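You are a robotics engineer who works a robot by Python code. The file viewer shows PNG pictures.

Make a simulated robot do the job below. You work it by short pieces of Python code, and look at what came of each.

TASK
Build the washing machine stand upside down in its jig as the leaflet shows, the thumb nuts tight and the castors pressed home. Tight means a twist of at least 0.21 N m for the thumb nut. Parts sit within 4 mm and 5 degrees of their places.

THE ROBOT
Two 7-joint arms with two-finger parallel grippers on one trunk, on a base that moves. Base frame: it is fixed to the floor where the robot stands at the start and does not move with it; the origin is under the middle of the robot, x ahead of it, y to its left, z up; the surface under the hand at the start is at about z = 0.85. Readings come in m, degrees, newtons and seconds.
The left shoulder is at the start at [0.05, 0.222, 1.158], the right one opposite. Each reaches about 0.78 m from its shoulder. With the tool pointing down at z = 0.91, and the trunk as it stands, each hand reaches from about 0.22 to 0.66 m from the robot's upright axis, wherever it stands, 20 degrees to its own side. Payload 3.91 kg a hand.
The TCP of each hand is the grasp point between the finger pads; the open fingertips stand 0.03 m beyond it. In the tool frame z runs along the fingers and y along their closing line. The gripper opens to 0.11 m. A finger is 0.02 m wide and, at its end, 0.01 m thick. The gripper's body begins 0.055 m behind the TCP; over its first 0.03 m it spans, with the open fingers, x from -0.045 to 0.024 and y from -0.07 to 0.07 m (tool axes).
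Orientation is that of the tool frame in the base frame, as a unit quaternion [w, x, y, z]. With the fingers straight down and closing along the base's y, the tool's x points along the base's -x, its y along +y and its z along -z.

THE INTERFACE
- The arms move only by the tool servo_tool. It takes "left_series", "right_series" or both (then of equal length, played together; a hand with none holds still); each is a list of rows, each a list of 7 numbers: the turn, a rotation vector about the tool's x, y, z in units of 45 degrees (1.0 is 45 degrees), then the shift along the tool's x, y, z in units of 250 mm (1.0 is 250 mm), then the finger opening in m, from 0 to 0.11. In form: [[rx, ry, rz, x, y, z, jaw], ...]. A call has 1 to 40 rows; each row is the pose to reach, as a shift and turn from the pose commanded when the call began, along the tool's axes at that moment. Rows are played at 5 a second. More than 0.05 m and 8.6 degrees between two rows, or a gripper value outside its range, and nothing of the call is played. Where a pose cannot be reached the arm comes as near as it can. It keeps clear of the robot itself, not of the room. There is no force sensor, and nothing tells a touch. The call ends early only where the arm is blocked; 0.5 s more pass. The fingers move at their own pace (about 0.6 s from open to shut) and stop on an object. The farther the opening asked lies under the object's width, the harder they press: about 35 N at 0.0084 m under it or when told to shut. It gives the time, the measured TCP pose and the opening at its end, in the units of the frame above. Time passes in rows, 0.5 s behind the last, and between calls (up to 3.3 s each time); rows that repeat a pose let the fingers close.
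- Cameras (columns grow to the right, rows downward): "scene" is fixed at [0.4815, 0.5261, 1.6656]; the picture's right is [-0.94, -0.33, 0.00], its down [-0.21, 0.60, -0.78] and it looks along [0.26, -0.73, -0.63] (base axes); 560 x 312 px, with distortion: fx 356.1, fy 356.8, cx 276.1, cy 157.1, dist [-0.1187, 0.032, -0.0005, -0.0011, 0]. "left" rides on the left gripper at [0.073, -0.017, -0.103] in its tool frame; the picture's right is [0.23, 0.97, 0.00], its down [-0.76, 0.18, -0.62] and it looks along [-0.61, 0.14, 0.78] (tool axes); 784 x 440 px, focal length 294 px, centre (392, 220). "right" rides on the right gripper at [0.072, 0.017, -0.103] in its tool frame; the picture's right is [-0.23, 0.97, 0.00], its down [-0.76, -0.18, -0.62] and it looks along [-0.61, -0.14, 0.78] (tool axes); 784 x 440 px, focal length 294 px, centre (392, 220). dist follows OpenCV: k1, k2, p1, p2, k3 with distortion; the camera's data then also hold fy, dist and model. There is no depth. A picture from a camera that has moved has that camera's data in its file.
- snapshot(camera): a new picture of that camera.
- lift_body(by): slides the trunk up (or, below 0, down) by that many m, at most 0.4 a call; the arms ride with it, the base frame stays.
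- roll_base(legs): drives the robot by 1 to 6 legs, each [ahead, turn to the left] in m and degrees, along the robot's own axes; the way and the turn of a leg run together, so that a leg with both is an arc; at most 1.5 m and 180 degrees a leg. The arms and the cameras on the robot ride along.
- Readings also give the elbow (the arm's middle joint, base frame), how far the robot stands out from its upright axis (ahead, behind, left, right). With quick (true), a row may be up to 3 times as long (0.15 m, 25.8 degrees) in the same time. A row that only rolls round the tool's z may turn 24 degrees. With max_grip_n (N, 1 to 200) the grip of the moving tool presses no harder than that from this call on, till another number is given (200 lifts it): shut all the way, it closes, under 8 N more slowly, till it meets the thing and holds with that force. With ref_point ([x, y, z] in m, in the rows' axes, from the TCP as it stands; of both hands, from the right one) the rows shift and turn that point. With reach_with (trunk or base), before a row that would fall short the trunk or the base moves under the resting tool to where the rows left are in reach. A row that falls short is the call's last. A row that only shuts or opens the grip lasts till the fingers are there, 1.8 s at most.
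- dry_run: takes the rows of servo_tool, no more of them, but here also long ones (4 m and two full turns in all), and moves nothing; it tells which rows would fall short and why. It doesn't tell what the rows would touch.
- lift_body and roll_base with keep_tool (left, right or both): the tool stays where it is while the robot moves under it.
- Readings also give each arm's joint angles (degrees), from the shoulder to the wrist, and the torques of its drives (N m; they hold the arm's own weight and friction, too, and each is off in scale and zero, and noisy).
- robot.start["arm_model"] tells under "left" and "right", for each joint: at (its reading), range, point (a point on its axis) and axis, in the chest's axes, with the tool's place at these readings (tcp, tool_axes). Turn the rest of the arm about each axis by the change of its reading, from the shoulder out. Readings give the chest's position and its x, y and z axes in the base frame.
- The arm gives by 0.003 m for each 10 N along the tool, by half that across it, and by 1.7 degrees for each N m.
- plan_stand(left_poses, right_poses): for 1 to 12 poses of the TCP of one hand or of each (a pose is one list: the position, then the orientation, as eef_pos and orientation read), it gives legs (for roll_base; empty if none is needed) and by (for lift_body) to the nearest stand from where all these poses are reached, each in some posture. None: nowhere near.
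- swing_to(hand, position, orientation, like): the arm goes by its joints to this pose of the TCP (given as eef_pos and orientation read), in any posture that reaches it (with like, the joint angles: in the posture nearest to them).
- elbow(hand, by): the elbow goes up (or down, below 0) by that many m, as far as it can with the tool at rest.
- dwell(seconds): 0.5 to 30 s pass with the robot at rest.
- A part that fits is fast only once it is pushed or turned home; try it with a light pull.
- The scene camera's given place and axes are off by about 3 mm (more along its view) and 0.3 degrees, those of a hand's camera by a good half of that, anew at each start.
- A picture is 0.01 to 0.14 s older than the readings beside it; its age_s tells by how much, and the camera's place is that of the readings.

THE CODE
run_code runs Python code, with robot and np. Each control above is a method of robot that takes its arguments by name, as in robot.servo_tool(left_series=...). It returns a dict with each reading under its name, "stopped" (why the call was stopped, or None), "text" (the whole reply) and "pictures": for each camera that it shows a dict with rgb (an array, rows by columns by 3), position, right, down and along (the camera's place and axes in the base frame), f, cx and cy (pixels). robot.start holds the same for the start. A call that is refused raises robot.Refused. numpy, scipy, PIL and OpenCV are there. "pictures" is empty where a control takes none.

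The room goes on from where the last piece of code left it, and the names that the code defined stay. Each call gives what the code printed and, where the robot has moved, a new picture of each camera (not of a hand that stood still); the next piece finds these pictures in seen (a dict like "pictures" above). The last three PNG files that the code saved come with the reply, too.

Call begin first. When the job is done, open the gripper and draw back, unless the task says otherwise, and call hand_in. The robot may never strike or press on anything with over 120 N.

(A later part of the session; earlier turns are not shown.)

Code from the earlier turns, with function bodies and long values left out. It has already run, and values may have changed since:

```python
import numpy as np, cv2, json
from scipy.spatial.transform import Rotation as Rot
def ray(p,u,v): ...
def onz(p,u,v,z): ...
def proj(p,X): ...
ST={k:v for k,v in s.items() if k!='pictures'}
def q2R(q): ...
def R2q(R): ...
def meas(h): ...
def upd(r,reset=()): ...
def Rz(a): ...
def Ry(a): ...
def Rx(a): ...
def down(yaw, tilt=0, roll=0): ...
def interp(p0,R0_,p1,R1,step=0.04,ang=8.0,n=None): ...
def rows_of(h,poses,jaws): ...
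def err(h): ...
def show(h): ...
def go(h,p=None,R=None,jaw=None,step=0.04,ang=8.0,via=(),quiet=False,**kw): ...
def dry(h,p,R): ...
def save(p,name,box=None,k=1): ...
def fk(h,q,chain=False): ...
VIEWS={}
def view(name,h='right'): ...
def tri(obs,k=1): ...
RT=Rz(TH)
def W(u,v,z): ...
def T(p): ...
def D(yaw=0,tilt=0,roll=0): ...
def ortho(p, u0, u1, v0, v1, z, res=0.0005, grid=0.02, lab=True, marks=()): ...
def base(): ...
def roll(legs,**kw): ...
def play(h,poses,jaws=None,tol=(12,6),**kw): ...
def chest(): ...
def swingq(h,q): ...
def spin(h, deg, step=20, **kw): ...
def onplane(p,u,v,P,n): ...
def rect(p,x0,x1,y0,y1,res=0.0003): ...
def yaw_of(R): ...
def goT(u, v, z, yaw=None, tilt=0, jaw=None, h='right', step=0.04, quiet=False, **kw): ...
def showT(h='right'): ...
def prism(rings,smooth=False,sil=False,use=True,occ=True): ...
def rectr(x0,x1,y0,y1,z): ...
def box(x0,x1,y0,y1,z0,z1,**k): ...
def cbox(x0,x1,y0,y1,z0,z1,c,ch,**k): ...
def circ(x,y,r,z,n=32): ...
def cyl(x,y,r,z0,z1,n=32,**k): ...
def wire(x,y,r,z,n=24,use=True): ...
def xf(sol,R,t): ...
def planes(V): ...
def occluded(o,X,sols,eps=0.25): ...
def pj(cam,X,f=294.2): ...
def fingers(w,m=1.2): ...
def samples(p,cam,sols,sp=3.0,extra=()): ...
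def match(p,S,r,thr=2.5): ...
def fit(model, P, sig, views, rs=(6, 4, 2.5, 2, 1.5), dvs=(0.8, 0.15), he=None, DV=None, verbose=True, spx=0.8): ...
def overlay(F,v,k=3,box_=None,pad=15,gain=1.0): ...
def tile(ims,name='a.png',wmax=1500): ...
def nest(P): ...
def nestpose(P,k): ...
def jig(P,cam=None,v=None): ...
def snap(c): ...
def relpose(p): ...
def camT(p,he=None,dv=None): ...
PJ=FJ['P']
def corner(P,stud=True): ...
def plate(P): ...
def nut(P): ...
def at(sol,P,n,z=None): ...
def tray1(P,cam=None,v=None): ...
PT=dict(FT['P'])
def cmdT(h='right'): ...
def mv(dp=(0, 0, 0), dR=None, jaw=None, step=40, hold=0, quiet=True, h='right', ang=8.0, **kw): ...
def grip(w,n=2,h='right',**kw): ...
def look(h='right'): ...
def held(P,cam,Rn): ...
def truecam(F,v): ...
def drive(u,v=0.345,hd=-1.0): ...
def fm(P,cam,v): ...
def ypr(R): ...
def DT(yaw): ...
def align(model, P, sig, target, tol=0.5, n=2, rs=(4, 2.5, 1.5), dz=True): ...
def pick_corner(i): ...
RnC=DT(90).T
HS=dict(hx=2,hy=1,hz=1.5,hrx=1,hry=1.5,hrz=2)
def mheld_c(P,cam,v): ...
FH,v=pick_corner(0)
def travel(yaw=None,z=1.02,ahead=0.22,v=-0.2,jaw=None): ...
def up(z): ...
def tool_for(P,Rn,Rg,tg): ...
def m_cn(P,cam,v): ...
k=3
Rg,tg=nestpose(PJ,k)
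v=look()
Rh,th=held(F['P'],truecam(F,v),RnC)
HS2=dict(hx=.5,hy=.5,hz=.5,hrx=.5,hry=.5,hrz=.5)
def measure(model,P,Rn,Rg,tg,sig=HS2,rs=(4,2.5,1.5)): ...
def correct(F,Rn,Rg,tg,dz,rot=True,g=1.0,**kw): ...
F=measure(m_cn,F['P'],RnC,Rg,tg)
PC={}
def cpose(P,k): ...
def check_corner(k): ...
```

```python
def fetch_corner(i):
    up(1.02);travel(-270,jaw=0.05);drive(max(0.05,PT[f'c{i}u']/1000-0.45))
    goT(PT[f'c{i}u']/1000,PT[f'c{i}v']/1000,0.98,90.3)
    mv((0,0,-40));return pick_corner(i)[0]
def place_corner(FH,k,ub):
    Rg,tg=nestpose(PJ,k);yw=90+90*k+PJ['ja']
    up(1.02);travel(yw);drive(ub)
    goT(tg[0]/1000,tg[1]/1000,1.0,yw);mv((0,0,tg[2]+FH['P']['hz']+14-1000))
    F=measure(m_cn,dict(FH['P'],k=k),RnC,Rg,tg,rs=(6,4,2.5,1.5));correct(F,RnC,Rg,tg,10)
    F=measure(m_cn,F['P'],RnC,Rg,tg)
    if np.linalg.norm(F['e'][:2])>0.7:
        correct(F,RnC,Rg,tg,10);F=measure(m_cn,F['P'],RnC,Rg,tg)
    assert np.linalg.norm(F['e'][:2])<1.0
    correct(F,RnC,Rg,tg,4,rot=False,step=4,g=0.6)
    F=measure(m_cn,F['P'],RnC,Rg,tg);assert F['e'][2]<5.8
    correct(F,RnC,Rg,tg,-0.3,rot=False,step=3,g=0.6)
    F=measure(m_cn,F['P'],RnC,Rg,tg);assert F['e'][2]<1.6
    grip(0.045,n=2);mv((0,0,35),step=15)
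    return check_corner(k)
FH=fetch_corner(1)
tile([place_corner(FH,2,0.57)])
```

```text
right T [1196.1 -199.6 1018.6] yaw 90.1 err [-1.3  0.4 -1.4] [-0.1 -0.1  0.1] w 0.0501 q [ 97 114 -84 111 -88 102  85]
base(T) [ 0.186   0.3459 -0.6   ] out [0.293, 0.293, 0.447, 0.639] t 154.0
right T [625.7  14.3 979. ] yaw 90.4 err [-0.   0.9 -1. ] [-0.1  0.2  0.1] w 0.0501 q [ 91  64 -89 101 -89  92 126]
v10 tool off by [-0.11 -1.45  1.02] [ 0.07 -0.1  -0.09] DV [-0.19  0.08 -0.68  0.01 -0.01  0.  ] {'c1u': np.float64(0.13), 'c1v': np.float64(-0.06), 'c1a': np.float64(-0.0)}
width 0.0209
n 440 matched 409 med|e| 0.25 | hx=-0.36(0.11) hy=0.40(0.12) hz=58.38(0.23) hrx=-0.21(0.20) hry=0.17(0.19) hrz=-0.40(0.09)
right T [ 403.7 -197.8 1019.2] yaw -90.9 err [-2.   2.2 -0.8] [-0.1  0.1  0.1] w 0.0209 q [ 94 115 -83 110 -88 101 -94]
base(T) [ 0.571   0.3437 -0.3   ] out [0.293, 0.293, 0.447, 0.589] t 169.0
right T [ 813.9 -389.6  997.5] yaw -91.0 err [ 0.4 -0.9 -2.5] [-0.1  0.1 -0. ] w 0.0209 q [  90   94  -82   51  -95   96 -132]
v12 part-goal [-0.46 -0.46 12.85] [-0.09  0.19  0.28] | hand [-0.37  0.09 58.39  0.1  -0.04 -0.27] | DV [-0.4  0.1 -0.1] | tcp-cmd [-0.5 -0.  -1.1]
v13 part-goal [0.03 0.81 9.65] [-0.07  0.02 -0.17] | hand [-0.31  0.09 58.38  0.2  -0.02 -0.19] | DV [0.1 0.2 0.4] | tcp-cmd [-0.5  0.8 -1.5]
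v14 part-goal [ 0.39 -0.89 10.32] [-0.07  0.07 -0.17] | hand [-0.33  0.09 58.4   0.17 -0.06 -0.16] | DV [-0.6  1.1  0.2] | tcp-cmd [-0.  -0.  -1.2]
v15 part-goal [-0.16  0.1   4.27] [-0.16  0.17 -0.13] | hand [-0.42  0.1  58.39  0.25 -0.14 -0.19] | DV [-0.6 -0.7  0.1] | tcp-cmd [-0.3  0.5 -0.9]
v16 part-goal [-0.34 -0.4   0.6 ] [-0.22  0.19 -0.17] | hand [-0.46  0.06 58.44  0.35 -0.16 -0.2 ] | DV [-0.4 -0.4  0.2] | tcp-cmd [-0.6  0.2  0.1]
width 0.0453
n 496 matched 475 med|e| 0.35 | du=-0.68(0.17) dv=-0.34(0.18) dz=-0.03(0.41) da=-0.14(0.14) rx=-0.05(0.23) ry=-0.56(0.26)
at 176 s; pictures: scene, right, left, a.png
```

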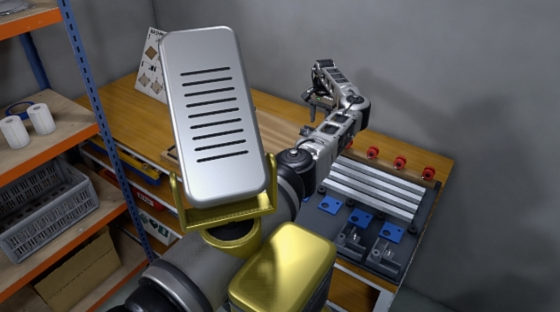

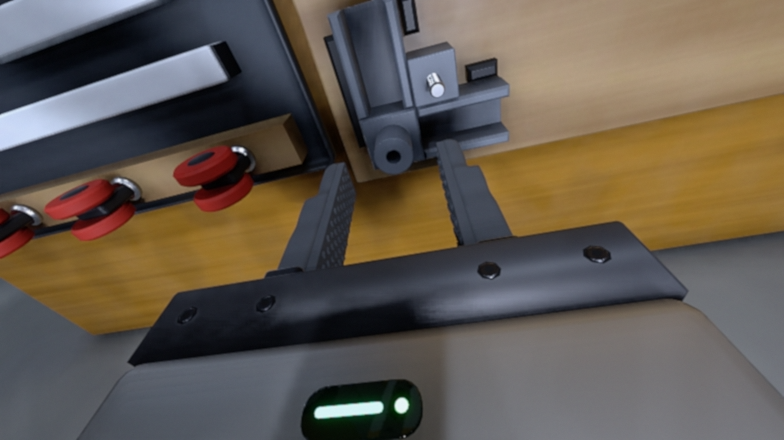

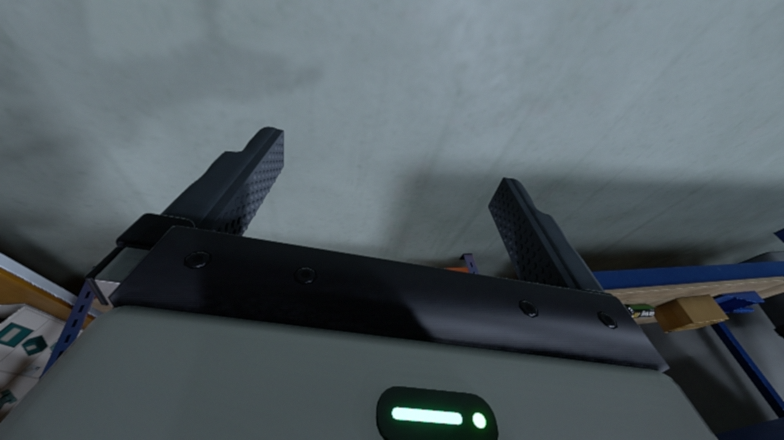

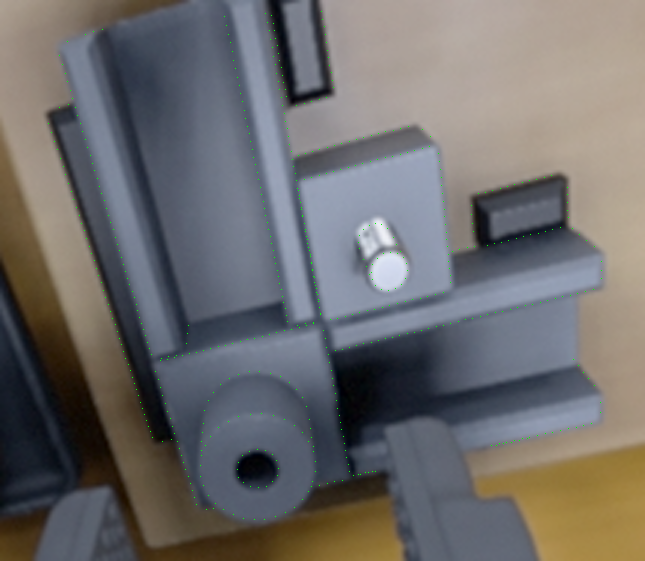

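```python
FH=fetch_corner(2)
a=place_corner(FH,0,0.75)
FH=fetch_corner(3)
b_=place_corner(FH,1,0.37)
tile([a,b_])
```

```text
right T [ 791.5 -199.2 1019. ] yaw 90.0 err [-0.   0.8 -1. ] [-0.1  0.1  0. ] w 0.0502 q [ 97 115 -84 111 -88 102  86]
base(T) [ 0.0727  0.3487 -0.5   ] out [0.293, 0.293, 0.447, 0.643] t 184.8
right T [524.8  14.6 977.2] yaw 90.0 err [-1.1  1.7 -2.8] [-0.1  0.2 -0.3] w 0.0502 q [ 90  62 -89  98 -90  92 124]
v18 tool off by [ 2.54 -0.37  3.19] [-0.03 -0.29 -0.3 ] DV [ 0.34 -0.13  0.01 -0.01 -0.02  0.05] {'c2u': np.float64(-0.24), 'c2v': np.float64(0.09), 'c2a': np.float64(-0.32)}
width 0.0001
n 400 matched 115 med|e| 0.31 | hx=-1.62(0.44) hy=-0.93(0.30) hz=58.32(0.86) hrx=0.05(0.57) hry=-0.14(0.74) hrz=0.41(0.27)
right T [ 291.8 -200.6 1017.7] yaw 89.4 err [-0.4 -0.6 -2.3] [ 0.2 -0.1  0.3] w 0.0001 q [ 98 115 -85 110 -89 102  85]
base(T) [ 0.7518  0.3381 -0.8   ] out [0.293, 0.293, 0.447, 0.646] t 199.0
right T [1200.4  -17.1  999. ] yaw 89.1 err [ 0.4 -2.4 -1. ] [-0.1 -0.1  0.1] w 0.0001 q [ 93  64 -88  95 -88  94 122]
v20 part-goal [ 1.13 -0.95 14.24] [ 0.34 -0.49  0.54] | hand [-0.21 -1.99 58.99  0.36 -0.39 -0.51] | DV [0.3 0.1 0.4] | tcp-cmd [-1.  -1.1  0.9]
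v21 part-goal [-0.4   0.35 10.02] [-0.    0.08 -0.33] | hand [-0.18 -1.88 59.09  0.3  -0.29 -0.25] | DV [0.  0.5 0.3] | tcp-cmd [-1.3 -0.8  1. ]
v22 part-goal [-0.48 -0.43  3.85] [ 0.06 -0.18 -0.21] | hand [ 0.   -1.47 59.26  0.49 -0.35 -0.3 ] | DV [0.8 0.  0.2] | tcp-cmd [-1.2 -1.2  1. ]
v23 part-goal [-0.54 -0.78 -0.29] [ 0.06 -0.35 -0.06] | hand [ 0.34 -1.37 59.46  0.7  -0.37 -0.5 ] | DV [-0.3  0.3  0.7] | tcp-cmd [-1.4 -1.5  1.2]
width 0.0455
n 502 matched 154 med|e| 0.13 | du=-0.51(0.37) dv=-0.12(0.41) dz=0.53(0.81) da=-0.20(0.36) rx=-1.18(0.59) ry=0.22(0.64)
right T [ 969.9 -200.9 1019. ] yaw 89.7 err [-2.2 -0.9 -1. ] [ 0.1  0.2 -0.3] w 0.0505 q [ 98 114 -85 111 -88 103  87]
base(T) [ 0.0521  0.3509 -0.7   ] out [0.293, 0.293, 0.447, 0.637] t 213.2
right T [424.3  11.7 980.4] yaw 90.2 err [-1.5 -0.6  0.4] [-0.2 -0.1 -0.1] w 0.0505 q [ 93  75 -91 116 -89  92 130]
v25 tool off by [-0.42  1.74 -0.69] [0.13 0.23 0.12] DV [ 0.06 -0.34 -0.1  -0.01  0.   -0.  ] {'c3u': np.float64(-0.04), 'c3v': np.float64(0.24), 'c3a': np.float64(0.01)}
width 0.0207
n 431 matched 377 med|e| 0.24 | hx=0.28(0.12) hy=0.16(0.11) hz=58.37(0.23) hrx=-0.02(0.21) hry=0.73(0.18) hrz=-0.12(0.09)
right T [ 271.7 -201.9 1021.5] yaw 178.7 err [ 0.1 -1.9  1.5] [-0.1  0.2 -0.3] w 0.0207 q [ 96 114 -84 109 -89 102  -5]
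base(T) [ 0.3681  0.3436 -0.5   ] out [0.328, 0.293, 0.447, 0.603] t 225.9
right T [ 820.6   -7.3 1001.2] yaw 179.2 err [0.9 1.2 1.2] [-0.1  0.1  0.1] w 0.0207 q [ 92  64 -86  96 -89  95  32]
v27 part-goal [-1.64  1.52 14.82] [ 0.   -0.35  0.28] | hand [ 0.24  0.03 57.97  0.16  0.37 -0.09] | DV [-0.4  0.8  0.7] | tcp-cmd [-1.9  1.7  0.4]
v28 part-goal [ 0.48 -1.3   9.45] [ 0.08 -0.12 -0.29] | hand [ 0.19  0.   57.93  0.26  0.25 -0.11] | DV [-0.2  0.1  0.1] | tcp-cmd [-1.6  0.4 -0.2]
v29 part-goal [-0.2   0.31 10.49] [ 0.27 -0.15  0.19] | hand [ 0.24 -0.07 57.77  0.36  0.25 -0.09] | DV [-0.1  0.5  0.5] | tcp-cmd [-2.   0.5  0.2]
v30 part-goal [-0.57 -0.04  3.67] [ 0.33 -0.16  0.23] | hand [ 0.08 -0.05 57.98  0.46  0.17 -0.15] | DV [-1.  -0.3  0.7] | tcp-cmd [-2.4  0.4  0. ]
v31 part-goal [-0.61 -0.27  0.54] [ 0.37 -0.06  0.26] | hand [ 0.02 -0.07 57.99  0.5   0.13 -0.17] | DV [-0.5  0.3 -0. ] | tcp-cmd [-2.7  0.1  0.9]
width 0.045
n 496 matched 481 med|e| 0.25 | du=-0.61(0.18) dv=-0.13(0.16) dz=-0.32(0.40) da=0.27(0.13) rx=-0.20(0.23) ry=-0.79(0.26)
at 234 s; pictures: scene, right, left, a.png
```

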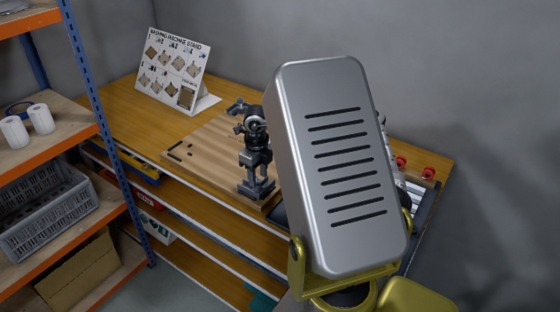

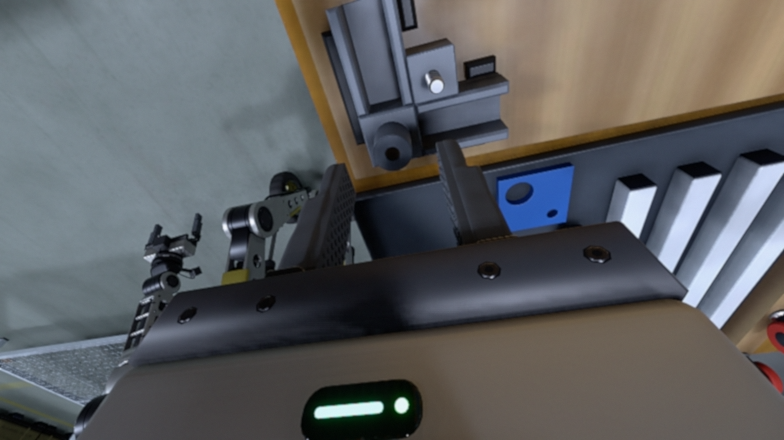

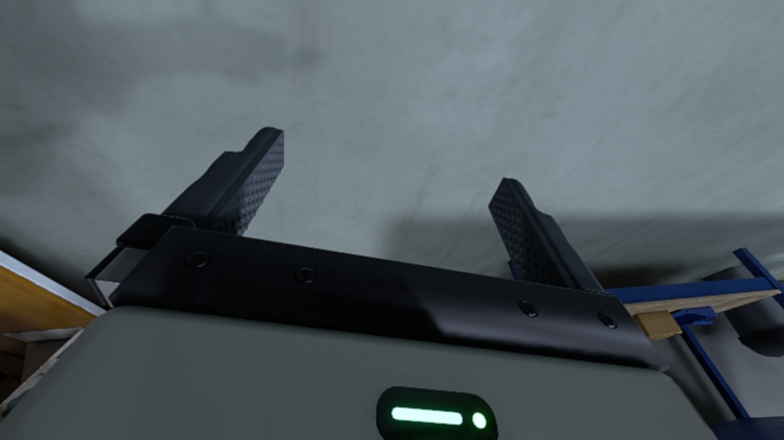

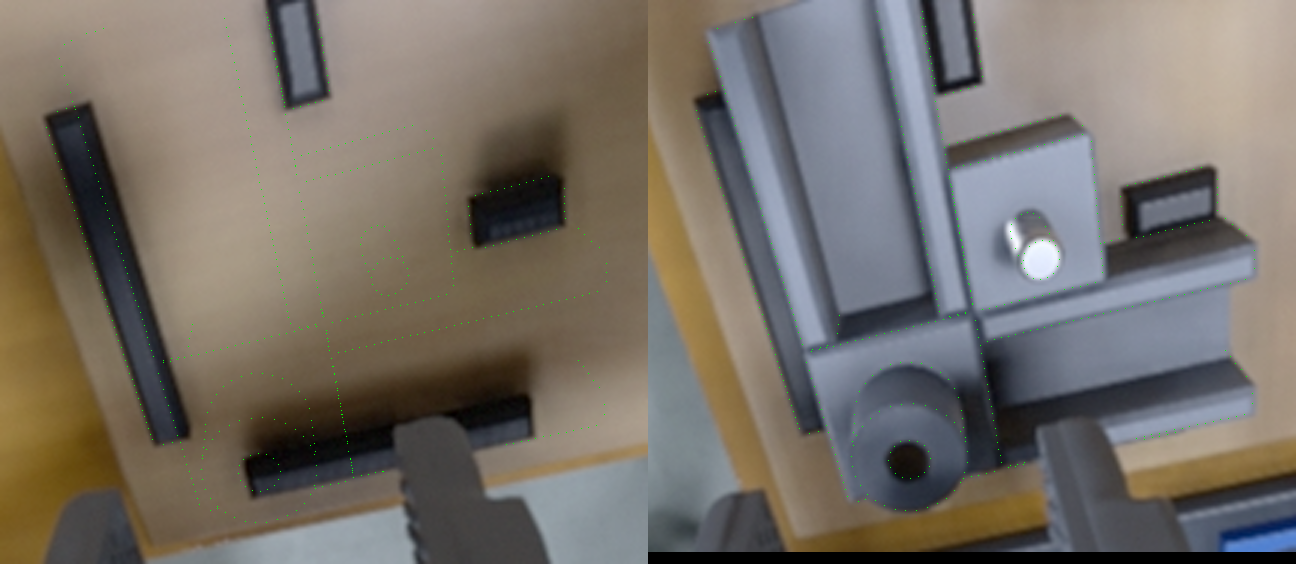

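```python
tile([VIEWS[n]['rgb'][:260,100:780] for n in('v10','v11','v18','v19','v25','v26')])
```

```text
at 234 s; pictures: a.png
```

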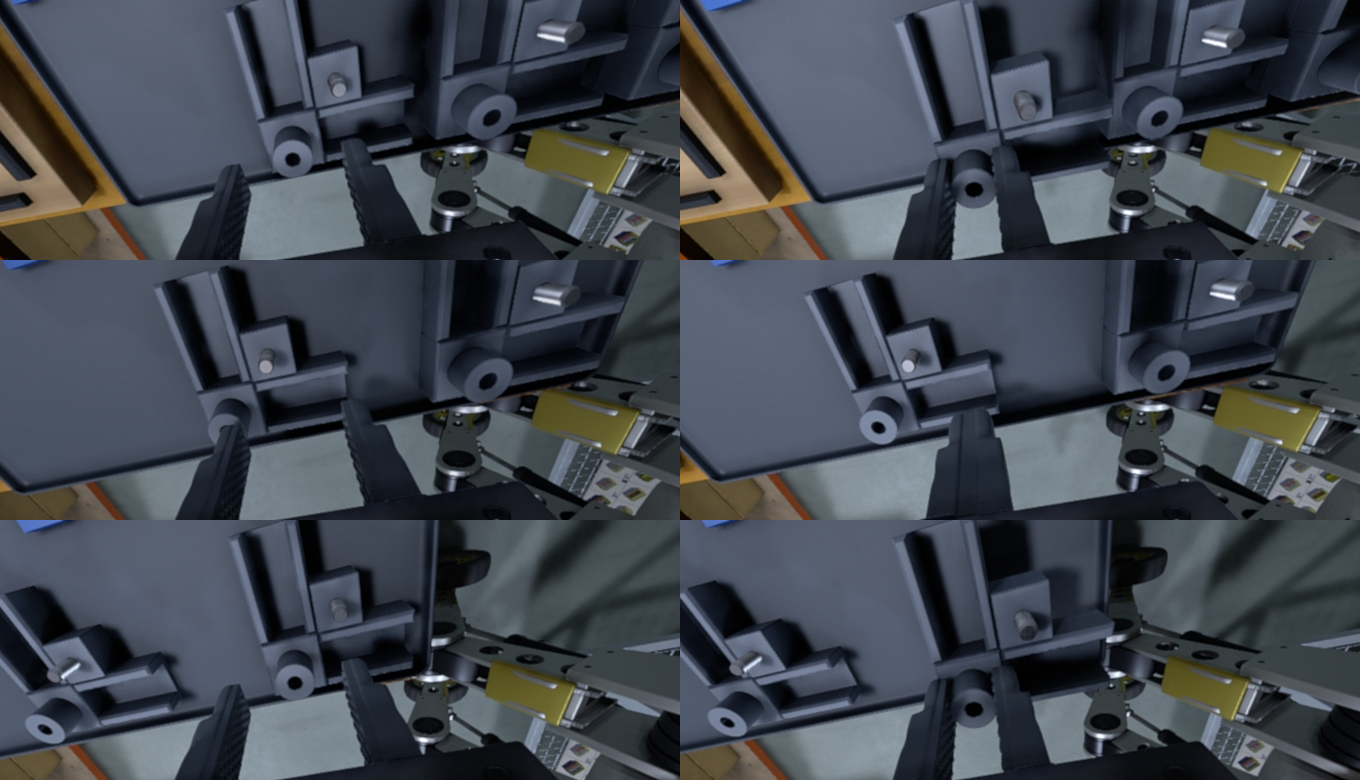

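```python
def quality(F,v,r=1.2):
    p=VIEWS[v];c=camT(p,F.get('he'),F['DV'].get(v));S=samples(p,c,F['model'](F['P'],c,v));m,w=match(p,S,2.0)
    return float(np.mean((w>0)&(abs(((m-S['q'])*S['n']).sum(1))<r)))
def coarse(sols,centre,v,rng=20,step=1.5,arng=0,astep=3):
    # search a shift (and turn) of the solids in the bench plane by edge strength
    p=VIEWS[v];c=camT(p);S=samples(dict(p,w=0.11),c,sols,sp=5)
    A=np.vstack([so['V'].reshape(-1,3) for so in sols]);X=A[S['I0']]*(1-S['T'])+A[S['I1']]*S['T']
    g=cv2.GaussianBlur(np.sqrt(p['rgb'].astype(np.float32)+5),(0,0),1.3);gx=cv2.Sobel(g,cv2.CV_32F,1,0);gy=cv2.Sobel(g,cv2.CV_32F,0,1)
    best=[];ds=np.arange(-rng,rng+.1,step);G=np.stack(np.meshgrid(ds,ds,[0],indexing='ij'),-1).reshape(-1,3)
    for a in np.arange(-arng,arng+.1,astep):
        Y=(X-centre)@Rz(a).T+centre;q=pj(c,(Y[None]+G[:,None]).reshape(-1,3))[0].reshape(len(G),-1,2)
        qi=np.clip(np.round(q).astype(int),0,[783,439])
        e=np.linalg.norm(gx[qi[...,1],qi[...,0]]*S['n'][None,:,0,None]+gy[qi[...,1],qi[...,0]]*S['n'][None,:,1,None],axis=-1)
        sc_=np.minimum(e,4).mean(1);i=sc_.argmax();best.append((sc_[i],G[i,0],G[i,1],a))
    return max(best)
up(1.02);travel(-270,jaw=0.08);drive(0.12)
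goT(0.57,-0.03,1.03,90);v=look()
tile([ortho(VIEWS[v],0.33,0.88,-0.22,0.06,0.865,res=0.0005,grid=0.02)])
```

```text
right T [ 585.8 -199.4 1020.6] yaw 89.9 err [-2.7  0.6  0.6] [-0.  -0.4 -0.1] w 0.0799 q [ 96 115 -84 111 -88 102  85]
base(T) [ 0.1257  0.3509 -0.8   ] out [0.293, 0.293, 0.447, 0.643] t 239.6
right T [ 571.1  -28.9 1030.3] yaw 90.0 err [1.1 1.1 0.3] [-0.1 -0.1  0. ] w 0.0799 q [ 94  66 -84  93 -88 100 117]
at 242 s; pictures: scene, right, left, a.png
```

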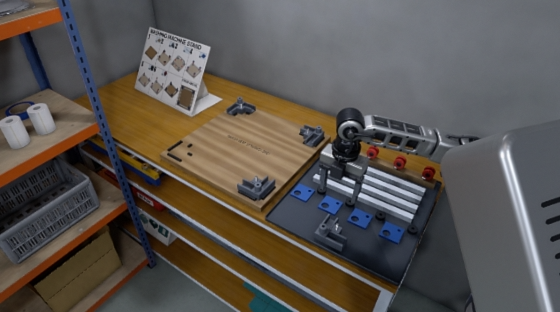

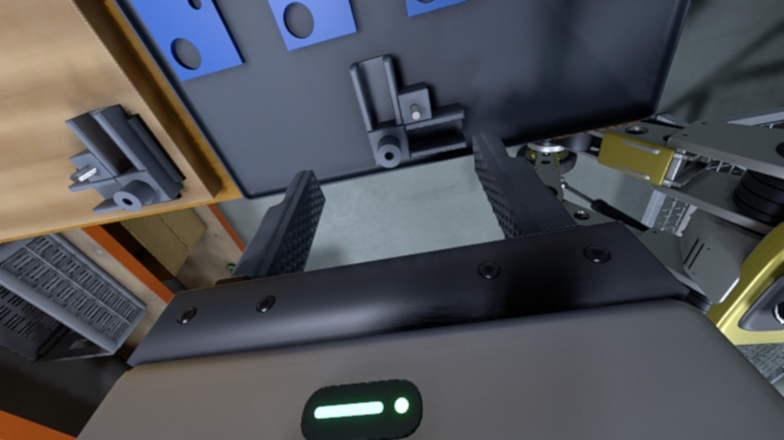

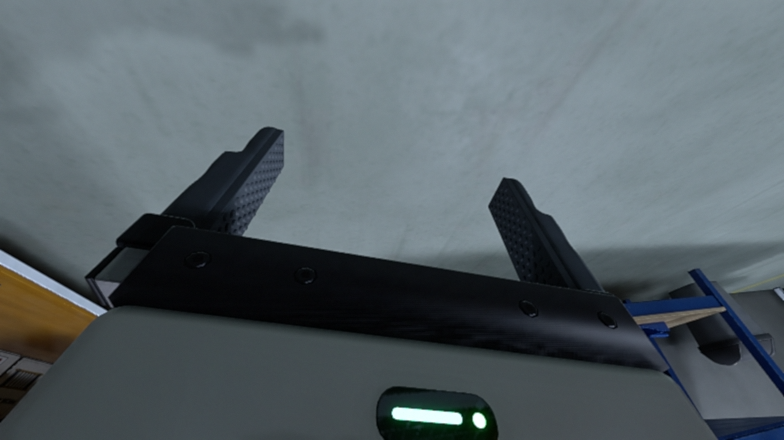

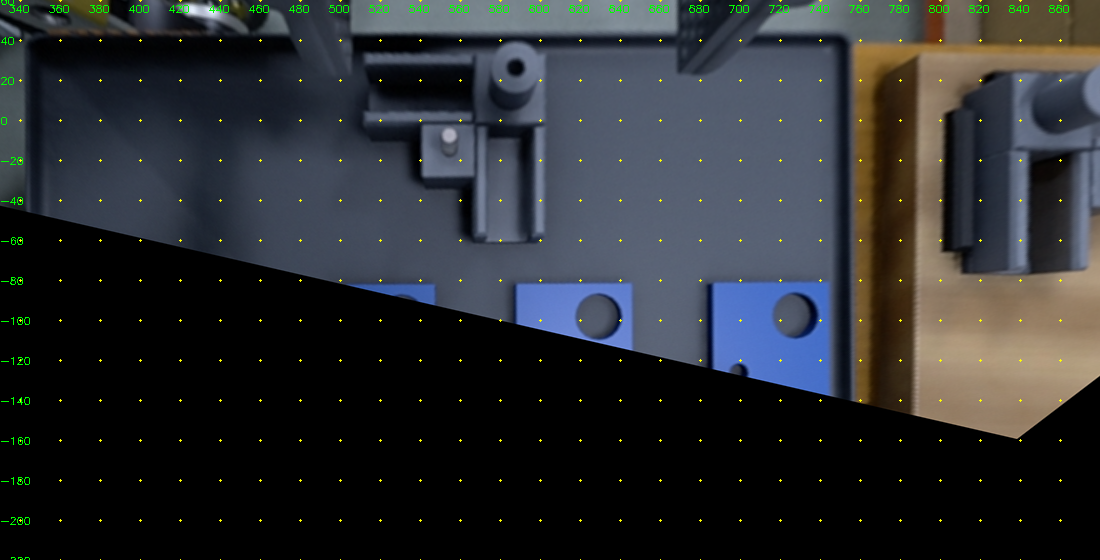

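```python
def locate(n,solf,v,rng=15,arng=6,z=None,P=None):
    P=PT if P is None else P
    sc_,du,dv,da=coarse(at(solf(P),P,n),np.array([P[n+'u'],P[n+'v'],0]),v,rng,1.5,arng)
    P2=dict(P);P2[n+'u']+=du;P2[n+'v']+=dv;P2[n+'a']=P.get(n+'a',0)+da
    F=fit(lambda P,cam,v: at(solf(P),P,n),P2,{n+'u':3,n+'v':3,n+'a':3},[v],rs=(4,2.5,1.5),dvs=(0.6,0.12),verbose=False)
    q=quality(F,v);print(n,'coarse',round(sc_,2),du,dv,da,'->',np.round([F['P'][n+k] for k in'uva'],2),'was',np.round([P.get(n+k,0) for k in'uva'],2),'quality',round(q,2))
    F['q']=q;F['v']=v;return F
def pick_corner(i):
    n=f'c{i}'
    F=locate(n,corner,look());assert F['q']>0.6;P=F['P'];c=truecam(F,F['v'])
    mv(np.array([P[n+'u'],P[n+'v'],940.])-c[2],DT(90+P[n+'a'])@c[3].T)
    mv((0,0,PT['tz']+24+3.5+30-940),step=15)
    grip(0.0,n=4);assert 0.018<ST['right_width']<0.024
    mv((0,0,35),step=12)
    v=look();F=fit(mheld_c,dict(PT,hx=0,hy=0,hz=57.5,hrx=0,hry=0,hrz=0),HS,[v],rs=(5,3,2,1.5),dvs=(1e-3,1e-3));assert quality(F,v)>0.6
    return F,v
PT['c2u']=584;PT['c2v']=12
F=locate('c2',corner,v)
for k_ in 'uva': PT['c2'+k_]=F['P']['c2'+k_]
goT(PT['c2u']/1000,PT['c2v']/1000,0.98,90+PT['c2a'],jaw=0.05);mv((0,0,-40))
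FH,v=pick_corner(2)
tile([place_corner(FH,0,0.75)])
```

```text
c2 coarse 3.72 -1.5 -1.5 0.0 -> [583.5   10.45  -0.22] was [584.   12.    0.3] quality 0.91
right T [582.7  10.  980.1] yaw 90.0 err [-0.8 -0.5  0.1] [-0.2 -0.   0.2] w 0.0499 q [ 88  61 -86  94 -91  93 122]
c2 coarse 3.58 0.0 -1.5 0.0 -> [583.64   9.35  -0.01] was [583.5   10.45  -0.22] quality 0.8
width 0.0209
n 452 matched 414 med|e| 0.28 | hx=0.97(0.11) hy=0.51(0.09) hz=58.79(0.21) hrx=-0.34(0.15) hry=0.18(0.18) hrz=-0.67(0.09)
right T [ 343.9 -198.7 1020.3] yaw 89.2 err [-1.3  1.3  0.3] [ 0.1 -0.1  0.2] w 0.0209 q [ 94 114 -82 109 -88 101  85]
base(T) [ 0.7408  0.3411 -0.6   ] out [0.293, 0.293, 0.447, 0.645] t 253.6
right T [1200.3  -13.4  999.4] yaw 89.2 err [ 0.3  1.3 -0.6] [0.  0.  0.2] w 0.0209 q [ 90  62 -84  93 -90  96 120]
v36 part-goal [-0.7  -0.19 14.57] [-0.58 -0.24  0.59] | hand [ 1.14  0.09 58.62  0.21  0.67 -0.42] | DV [-0.9  0.6  0.9] | tcp-cmd [-0.6  0.9  0.4]
v37 part-goal [-0.1  -1.24 10.89] [ 0.02 -0.05 -0.16] | hand [ 1.17  0.07 58.51  0.33  0.72 -0.4 ] | DV [-0.2  0.6  0.3] | tcp-cmd [-0.7 -0.4  1.2]
v38 part-goal [ 0.26 -0.01  9.39] [-0.1  -0.05 -0.13] | hand [ 1.19  0.07 58.51  0.34  0.75 -0.39] | DV [-0.5  0.1  0.6] | tcp-cmd [-0.4 -0.4  0.6]
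v39 part-goal [-0.35  0.13  3.9 ] [-0.13  0.09 -0.05] | hand [ 1.16  0.12 58.6   0.31  0.77 -0.44] | DV [ 0.2 -0.3  0.2] | tcp-cmd [-0.7 -0.2  0.6]
v40 part-goal [-0.12 -0.03  1.04] [-0.37 -0.16 -0.29] | hand [ 1.15  0.1  58.57  0.32  0.7  -0.42] | DV [-0.   0.3  0.2] | tcp-cmd [-1.  -0.   1.9]
width 0.045
n 499 matched 465 med|e| 0.25 | du=-0.21(0.17) dv=0.01(0.18) dz=0.09(0.45) da=-0.35(0.13) rx=-0.53(0.25) ry=0.06(0.26)
at 261 s; pictures: scene, right, left, a.png
```

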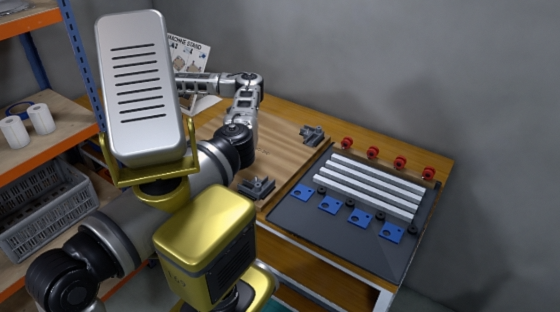

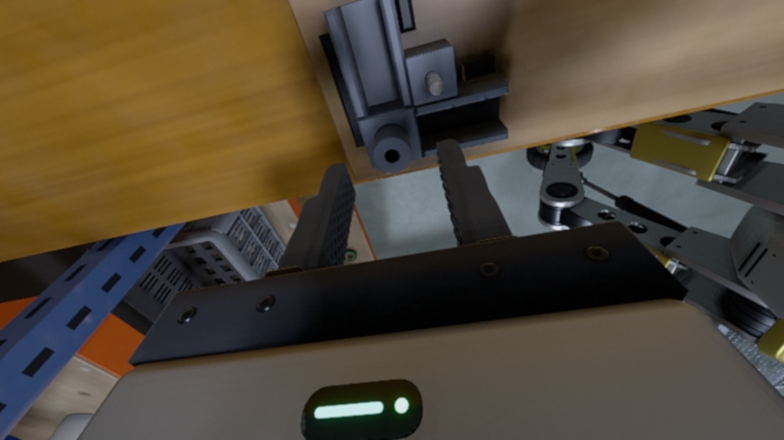

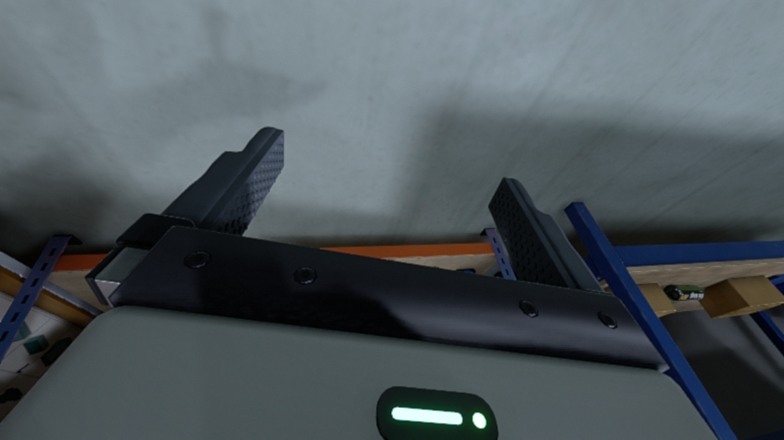

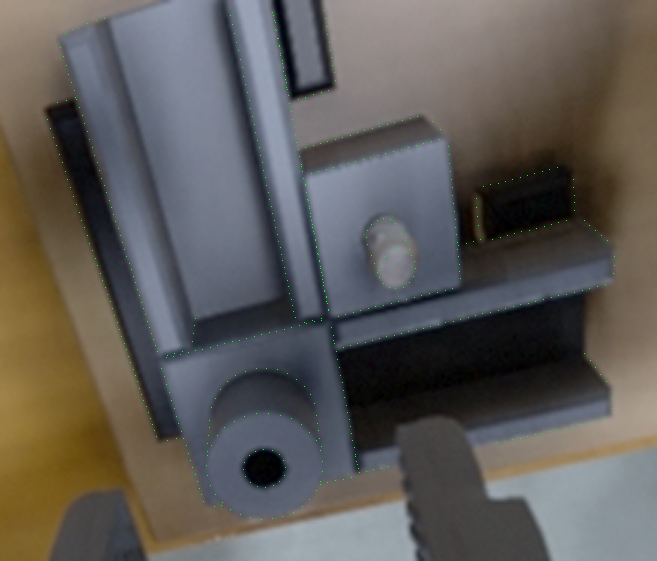

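```python
up(1.02);travel(-180,jaw=0.11);drive(0.3)
BV=[]
for (u,v_,z,yw) in[(0.70,-0.25,0.97,-180),(0.68,-0.27,1.0,-110),(0.56,-0.27,1.06,-103),(0.45,-0.27,1.0,-110),(0.42,-0.25,0.97,-250)]:
    goT(u,v_,z,yw,quiet=True);BV.append(look())
def bar(P): return [box(-P['bl']/2,P['bl']/2,-P['bw']/2,P['bw']/2,0,P['bh'],sil=True)]
PT.update(bl=342,bw=20,bh=20)
for i in range(4): PT.update({f'b{i}u':550,f'b{i}v':-190-45*i,f'b{i}a':0.3})
tile([ortho(VIEWS[BV[2]],0.34,0.78,-0.42,-0.15,0.874,res=0.0004,grid=0.02)])
```

```text
right T [ 964.5 -200.1 1019. ] yaw -179.8 err [ 0.2 -0.1 -1. ] [ 0.2 -0.1  0.2] w 0.1101 q [ 94 114 -82 110 -87 101  -4]
base(T) [ 0.2984  0.3418 -0.5   ] out [0.329, 0.293, 0.447, 0.608] t 267.4
at 278 s; pictures: scene, right, left, a.png
```

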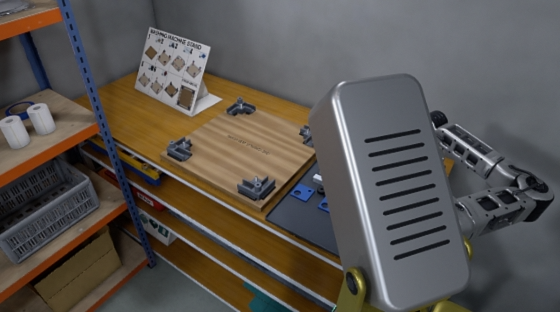

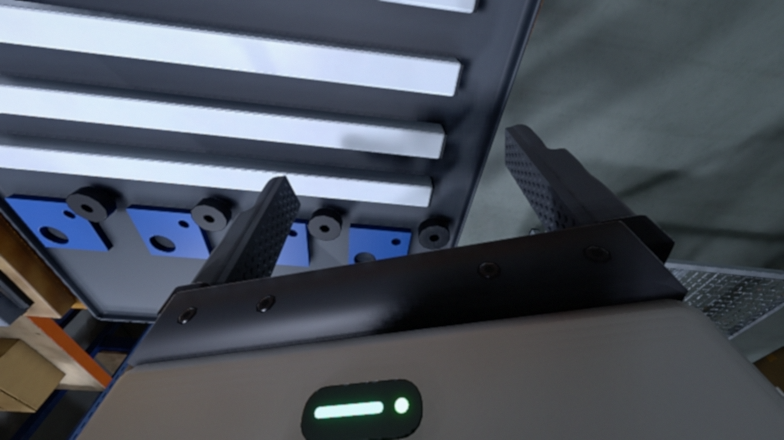

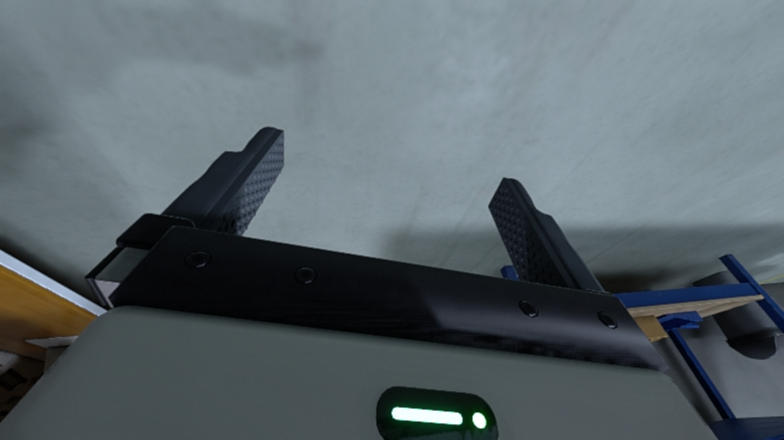

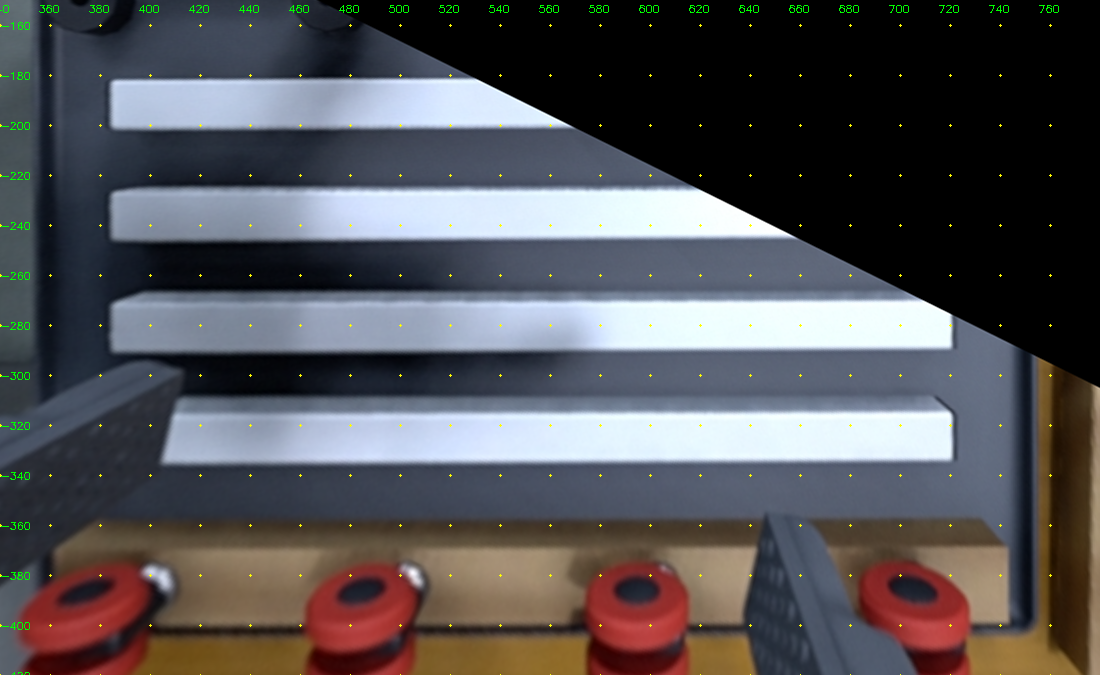

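```python
for i in range(4): PT.update({f'b{i}u':552.5,f'b{i}v':-190.5-44.7*i,f'b{i}a':0.3})
PT['bl']=337.5
def barv(P): return [box(-P['bl']/2,P['bl']/2,-P['bw']/2,P['bw']/2,0,P['bh'])]
def tray2(P,cam=None,v=None):
    p,n,b=plate(P),nut(P),bar(P);o=[]
    for i in range(4): o+=at(p,P,f'p{i}')+at(n,P,f'n{i}')+at(b,P,f'b{i}')
    return o
sg={f'b{i}{k}':2 for i in range(4) for k in'uva'}
FB=fit(tray2,PT,dict(bl=2,bw=.5,bh=.5,**sg),BV+['c6','c7','c8','c10','c11','c12','t2'],rs=(4,2.5,1.5,1.2),dvs=(0.6,0.12))
tile([overlay(FB,BV[0],3,(200,0,600,260),gain=1.2)])
```

```text
n 7133 matched 6720 med|e| 0.21 | bl=338.81(0.16) bw=19.66(0.05) bh=18.20(0.10) b0u=550.96(0.10) b0v=-190.91(0.04) b0a=0.26(0.02) b1u=551.19(0.11) b1v=-236.00(0.05) b1a=0.26(0.02) b2u=551.47(0.12) b2v=-281.06(0.07) b2a=0.26(0.03) b3u=551.69(0.13) b3v=-326.15(0.09) b3a=0.27(0.03)
at 278 s; pictures: a.png
```

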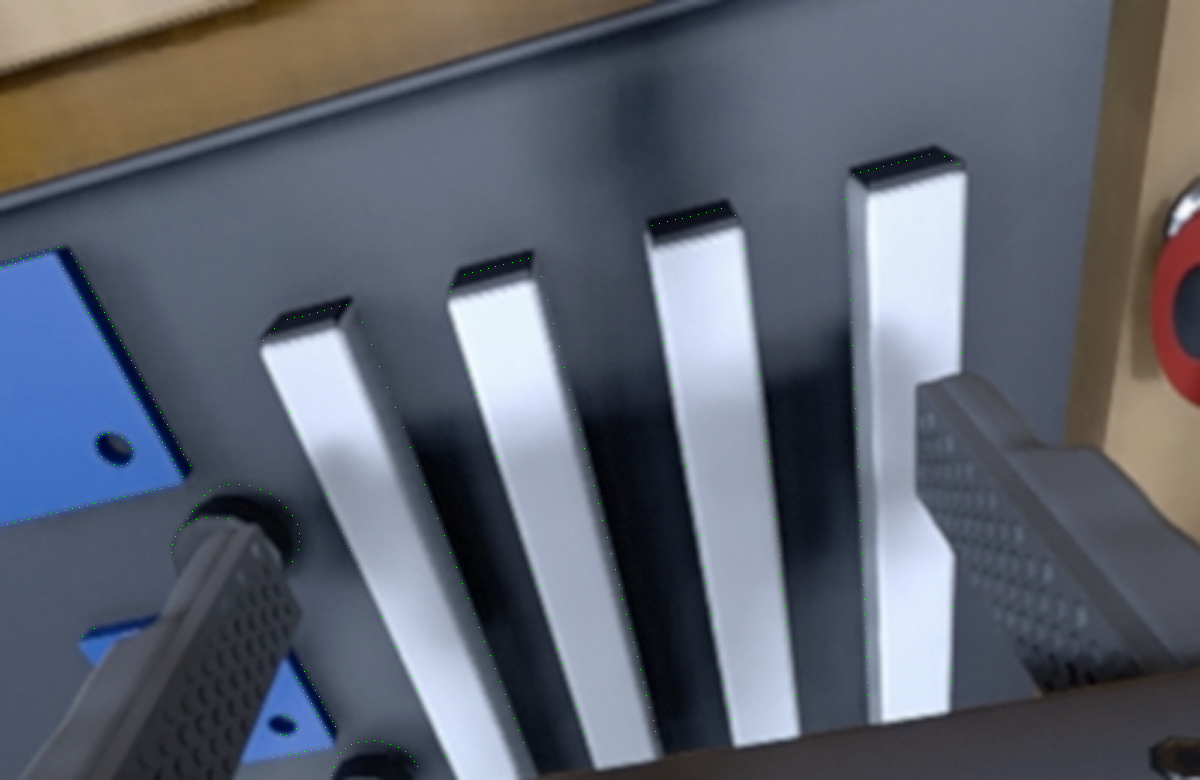

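```python
for k_ in sg: PT[k_]=FB['P'][k_]
PT.update(bl=339.5,bw=19.7,bh=19.3)
LEFT={'b':[0,1,2,3],'p':[0,1,2,3],'n':[0,1,2,3]}
def tray3(P,cam=None,v=None):
    o=[]
    for key,f in(('b',bar),('p',plate),('n',nut)):
        so=f(P)
        for i in LEFT[key]: o+=at(so,P,f'{key}{i}')
    return o
RnB=DT(180).T
def mheld_b(P,cam,v): return xf(bar(P),*held(P,cam,RnB))
def pick_bar(i):
    n=f'b{i}'
    goT(PT[n+'u']/1000,PT[n+'v']/1000-0.01,1.05,-103,jaw=0.11,quiet=True)
    v=look();F=fit(tray3,PT,{n+'u':2,n+'v':1,n+'a':.5},[v],rs=(5,3,2,1.5),dvs=(0.6,0.12),verbose=False)
    Fq=dict(F,model=lambda P,c,v: at(bar(P),P,n));q=quality(Fq,v);print(n,[round(F['P'][n+k]-PT[n+k],2) for k in'uva'],'q',q)
    im=overlay(Fq,v,2)
    tile([im]);assert q>0.7 and abs(F['P'][n+'u']-PT[n+'u'])<1.5
    goT(PT[n+'u']/1000,PT[n+'v']/1000,0.96,180+PT[n+'a'],jaw=0.03,quiet=True);mv((0,0,-45))
    for it in range(2):
        v=look();F=fit(tray3,PT,{},[v],rs=(5,3,2,1.5),dvs=(0.6,0.12),verbose=False);c=truecam(F,v)
        q=quality(dict(F,model=Fq['model']),v);assert q>0.6,q
        e=np.array([PT[n+'u'],PT[n+'v'],915])-c[2];print('off',np.round(e,1),'q',round(q,2))
        if it==1 or np.linalg.norm(e)>0.7: mv(e*[0.7,0.7,1]+[0,0,(PT['tz']+3.5+30-915)*it],DT(180+PT[n+'a'])@c[3].T,step=12)
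    v=look();F=fit(tray3,PT,{},[v],rs=(5,3,2,1.5),dvs=(0.6,0.12),verbose=False);c=truecam(F,v)
    h=c[3].T@(np.array([PT[n+'u'],PT[n+'v'],PT['tz']])-c[2]);print('bar in tool',h)
    grip(0.0,n=4);assert 0.016<ST['right_width']<0.022
    LEFT['b'].remove(i)
    mv((0,0,60),step=12)
    v=look();F=fit(mheld_b,dict(PT,hx=h[0],hy=0,hz=h[2],hrx=0,hry=0,hrz=0),dict(hy=.5,hz=1,hry=1,hrz=.5),[v],rs=(5,3,2,1.5),dvs=(1e-3,1e-3))
    tile([im,overlay(F,v,2)]);return F
FH=pick_bar(3)
```

```text
b3 [np.float64(-0.31), np.float64(0.18), np.float64(0.11)] q 1.0
off [ 1.  -0.   0.8] q 0.74
off [-0.8  0.  -0.4] q 0.73
bar in tool [ 0.0666  0.0552 33.2975]
width 0.0194
n 25 matched 25 med|e| 0.08 | hy=0.24(0.16) hz=32.96(0.70) hry=0.30(0.78) hrz=0.10(0.19)
at 289 s; pictures: scene, right, a.png
```

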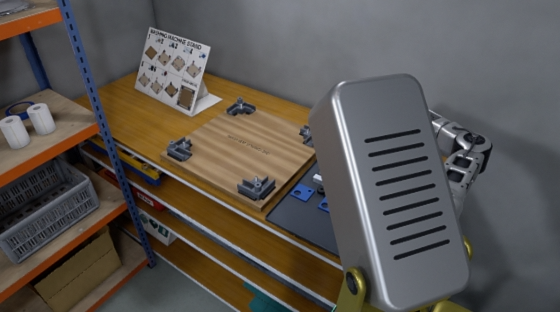

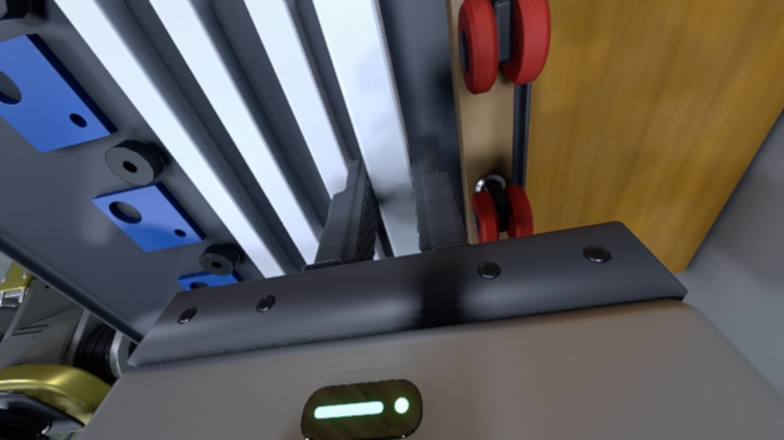

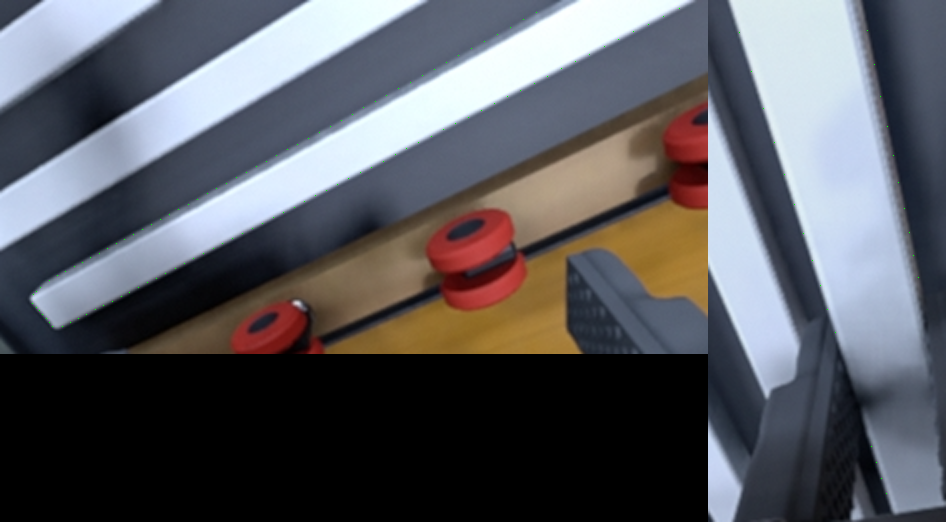

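```python
for k in range(4): PC[k]={**PC[k],'dz':0,'rx':0,'ry':0}
DONE={'b':[],'p':[],'n':[],'w':[]}
def slot(k):
    # bar between corner k and k+1
    a=cpose(PC[k],k)[1];b=cpose(PC[(k+1)%4],(k+1)%4)[1];d=a-b
    return Rz(np.degrees(np.arctan2(d[1],d[0]))),(a+b)/2+[0,0,4.0]
def built(ks=range(4),bars=None):
    o=[];n=nest(PJ);c=corner(PT)
    for k in ks: o+=xf(n,*nestpose(PJ,k))+xf(c,*cpose(PC[k],k))
    for k in (DONE['b'] if bars is None else bars): o+=xf(bar(PT),*slot(k))
    return o
def place_bar_hover(FH,k,yw,ub):
    global BG,Rg,tg,m_b
    Rg,tg=slot(k)
    if np.cos(np.radians(yw-180))*Rg[0,0]+np.sin(np.radians(yw-180))*Rg[1,0]<0: Rg=Rg@Rz(180)
    up(1.02);travel(180);drive(ub);travel(yw)
    tp,tR=tool_for(FH['P'],RnB,Rg,tg)
    goT(tp[0]/1000,tp[1]/1000,1.02,yaw_of(RT@tR));mv((0,0,tp[2]+60-1020))
    BG=built()
    m_b=lambda P,cam,v: BG+xf(bar(dict(P,bl=200)),*held(P,cam,RnB))+[dict(o,use=False,shrink=-0.5) for o in xf([box(100,170,-10,10,0,20),box(-170,-100,-10,10,0,20)],*held(P,cam,RnB))]
    F=measure(m_b,dict(FH['P'],hry=0,hz=33.2),RnB,Rg,tg,sig=dict(hy=.3,hrz=.2))
    return F
F=place_bar_hover(FH,2,180,0.76)
tile([overlay(F,F['v'],2,(100,0,700,280),gain=1.3)])
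```

```text
right T [ 518.7 -199.3 1019. ] yaw -179.7 err [ 0.9  0.7 -1. ] [0.1 0.1 0.3] w 0.0194 q [ 93 114 -82 110 -87 101  -5]
base(T) [ 0.7565  0.3406 -0.2   ] out [0.329, 0.293, 0.447, 0.599] t 294.7
right T [ 974.5 -200.9 1020.2] yaw 180.0 err [-2.  -0.9  0.2] [ 0.1  0.1 -0. ] w 0.0194 q [ 93 116 -81 110 -87 101  -5]
right T [ 999.1 -391.4 1018.2] yaw 179.1 err [-4.1  0.5 -1.8] [ 0.1 -0.1 -0.1] w 0.0194 q [  89   92  -74   47 -100  100  -45]
v52 part-goal [-2.12  0.99 60.5 ] [ 0.05 -0.1  -0.04] | hand [ 0.07  0.27 33.2   0.    0.   -0.03] | DV [0.3 0.2 0.2] | tcp-cmd [-2.3  1.   0.7]
at 299 s; pictures: scene, right, left, a.png
```

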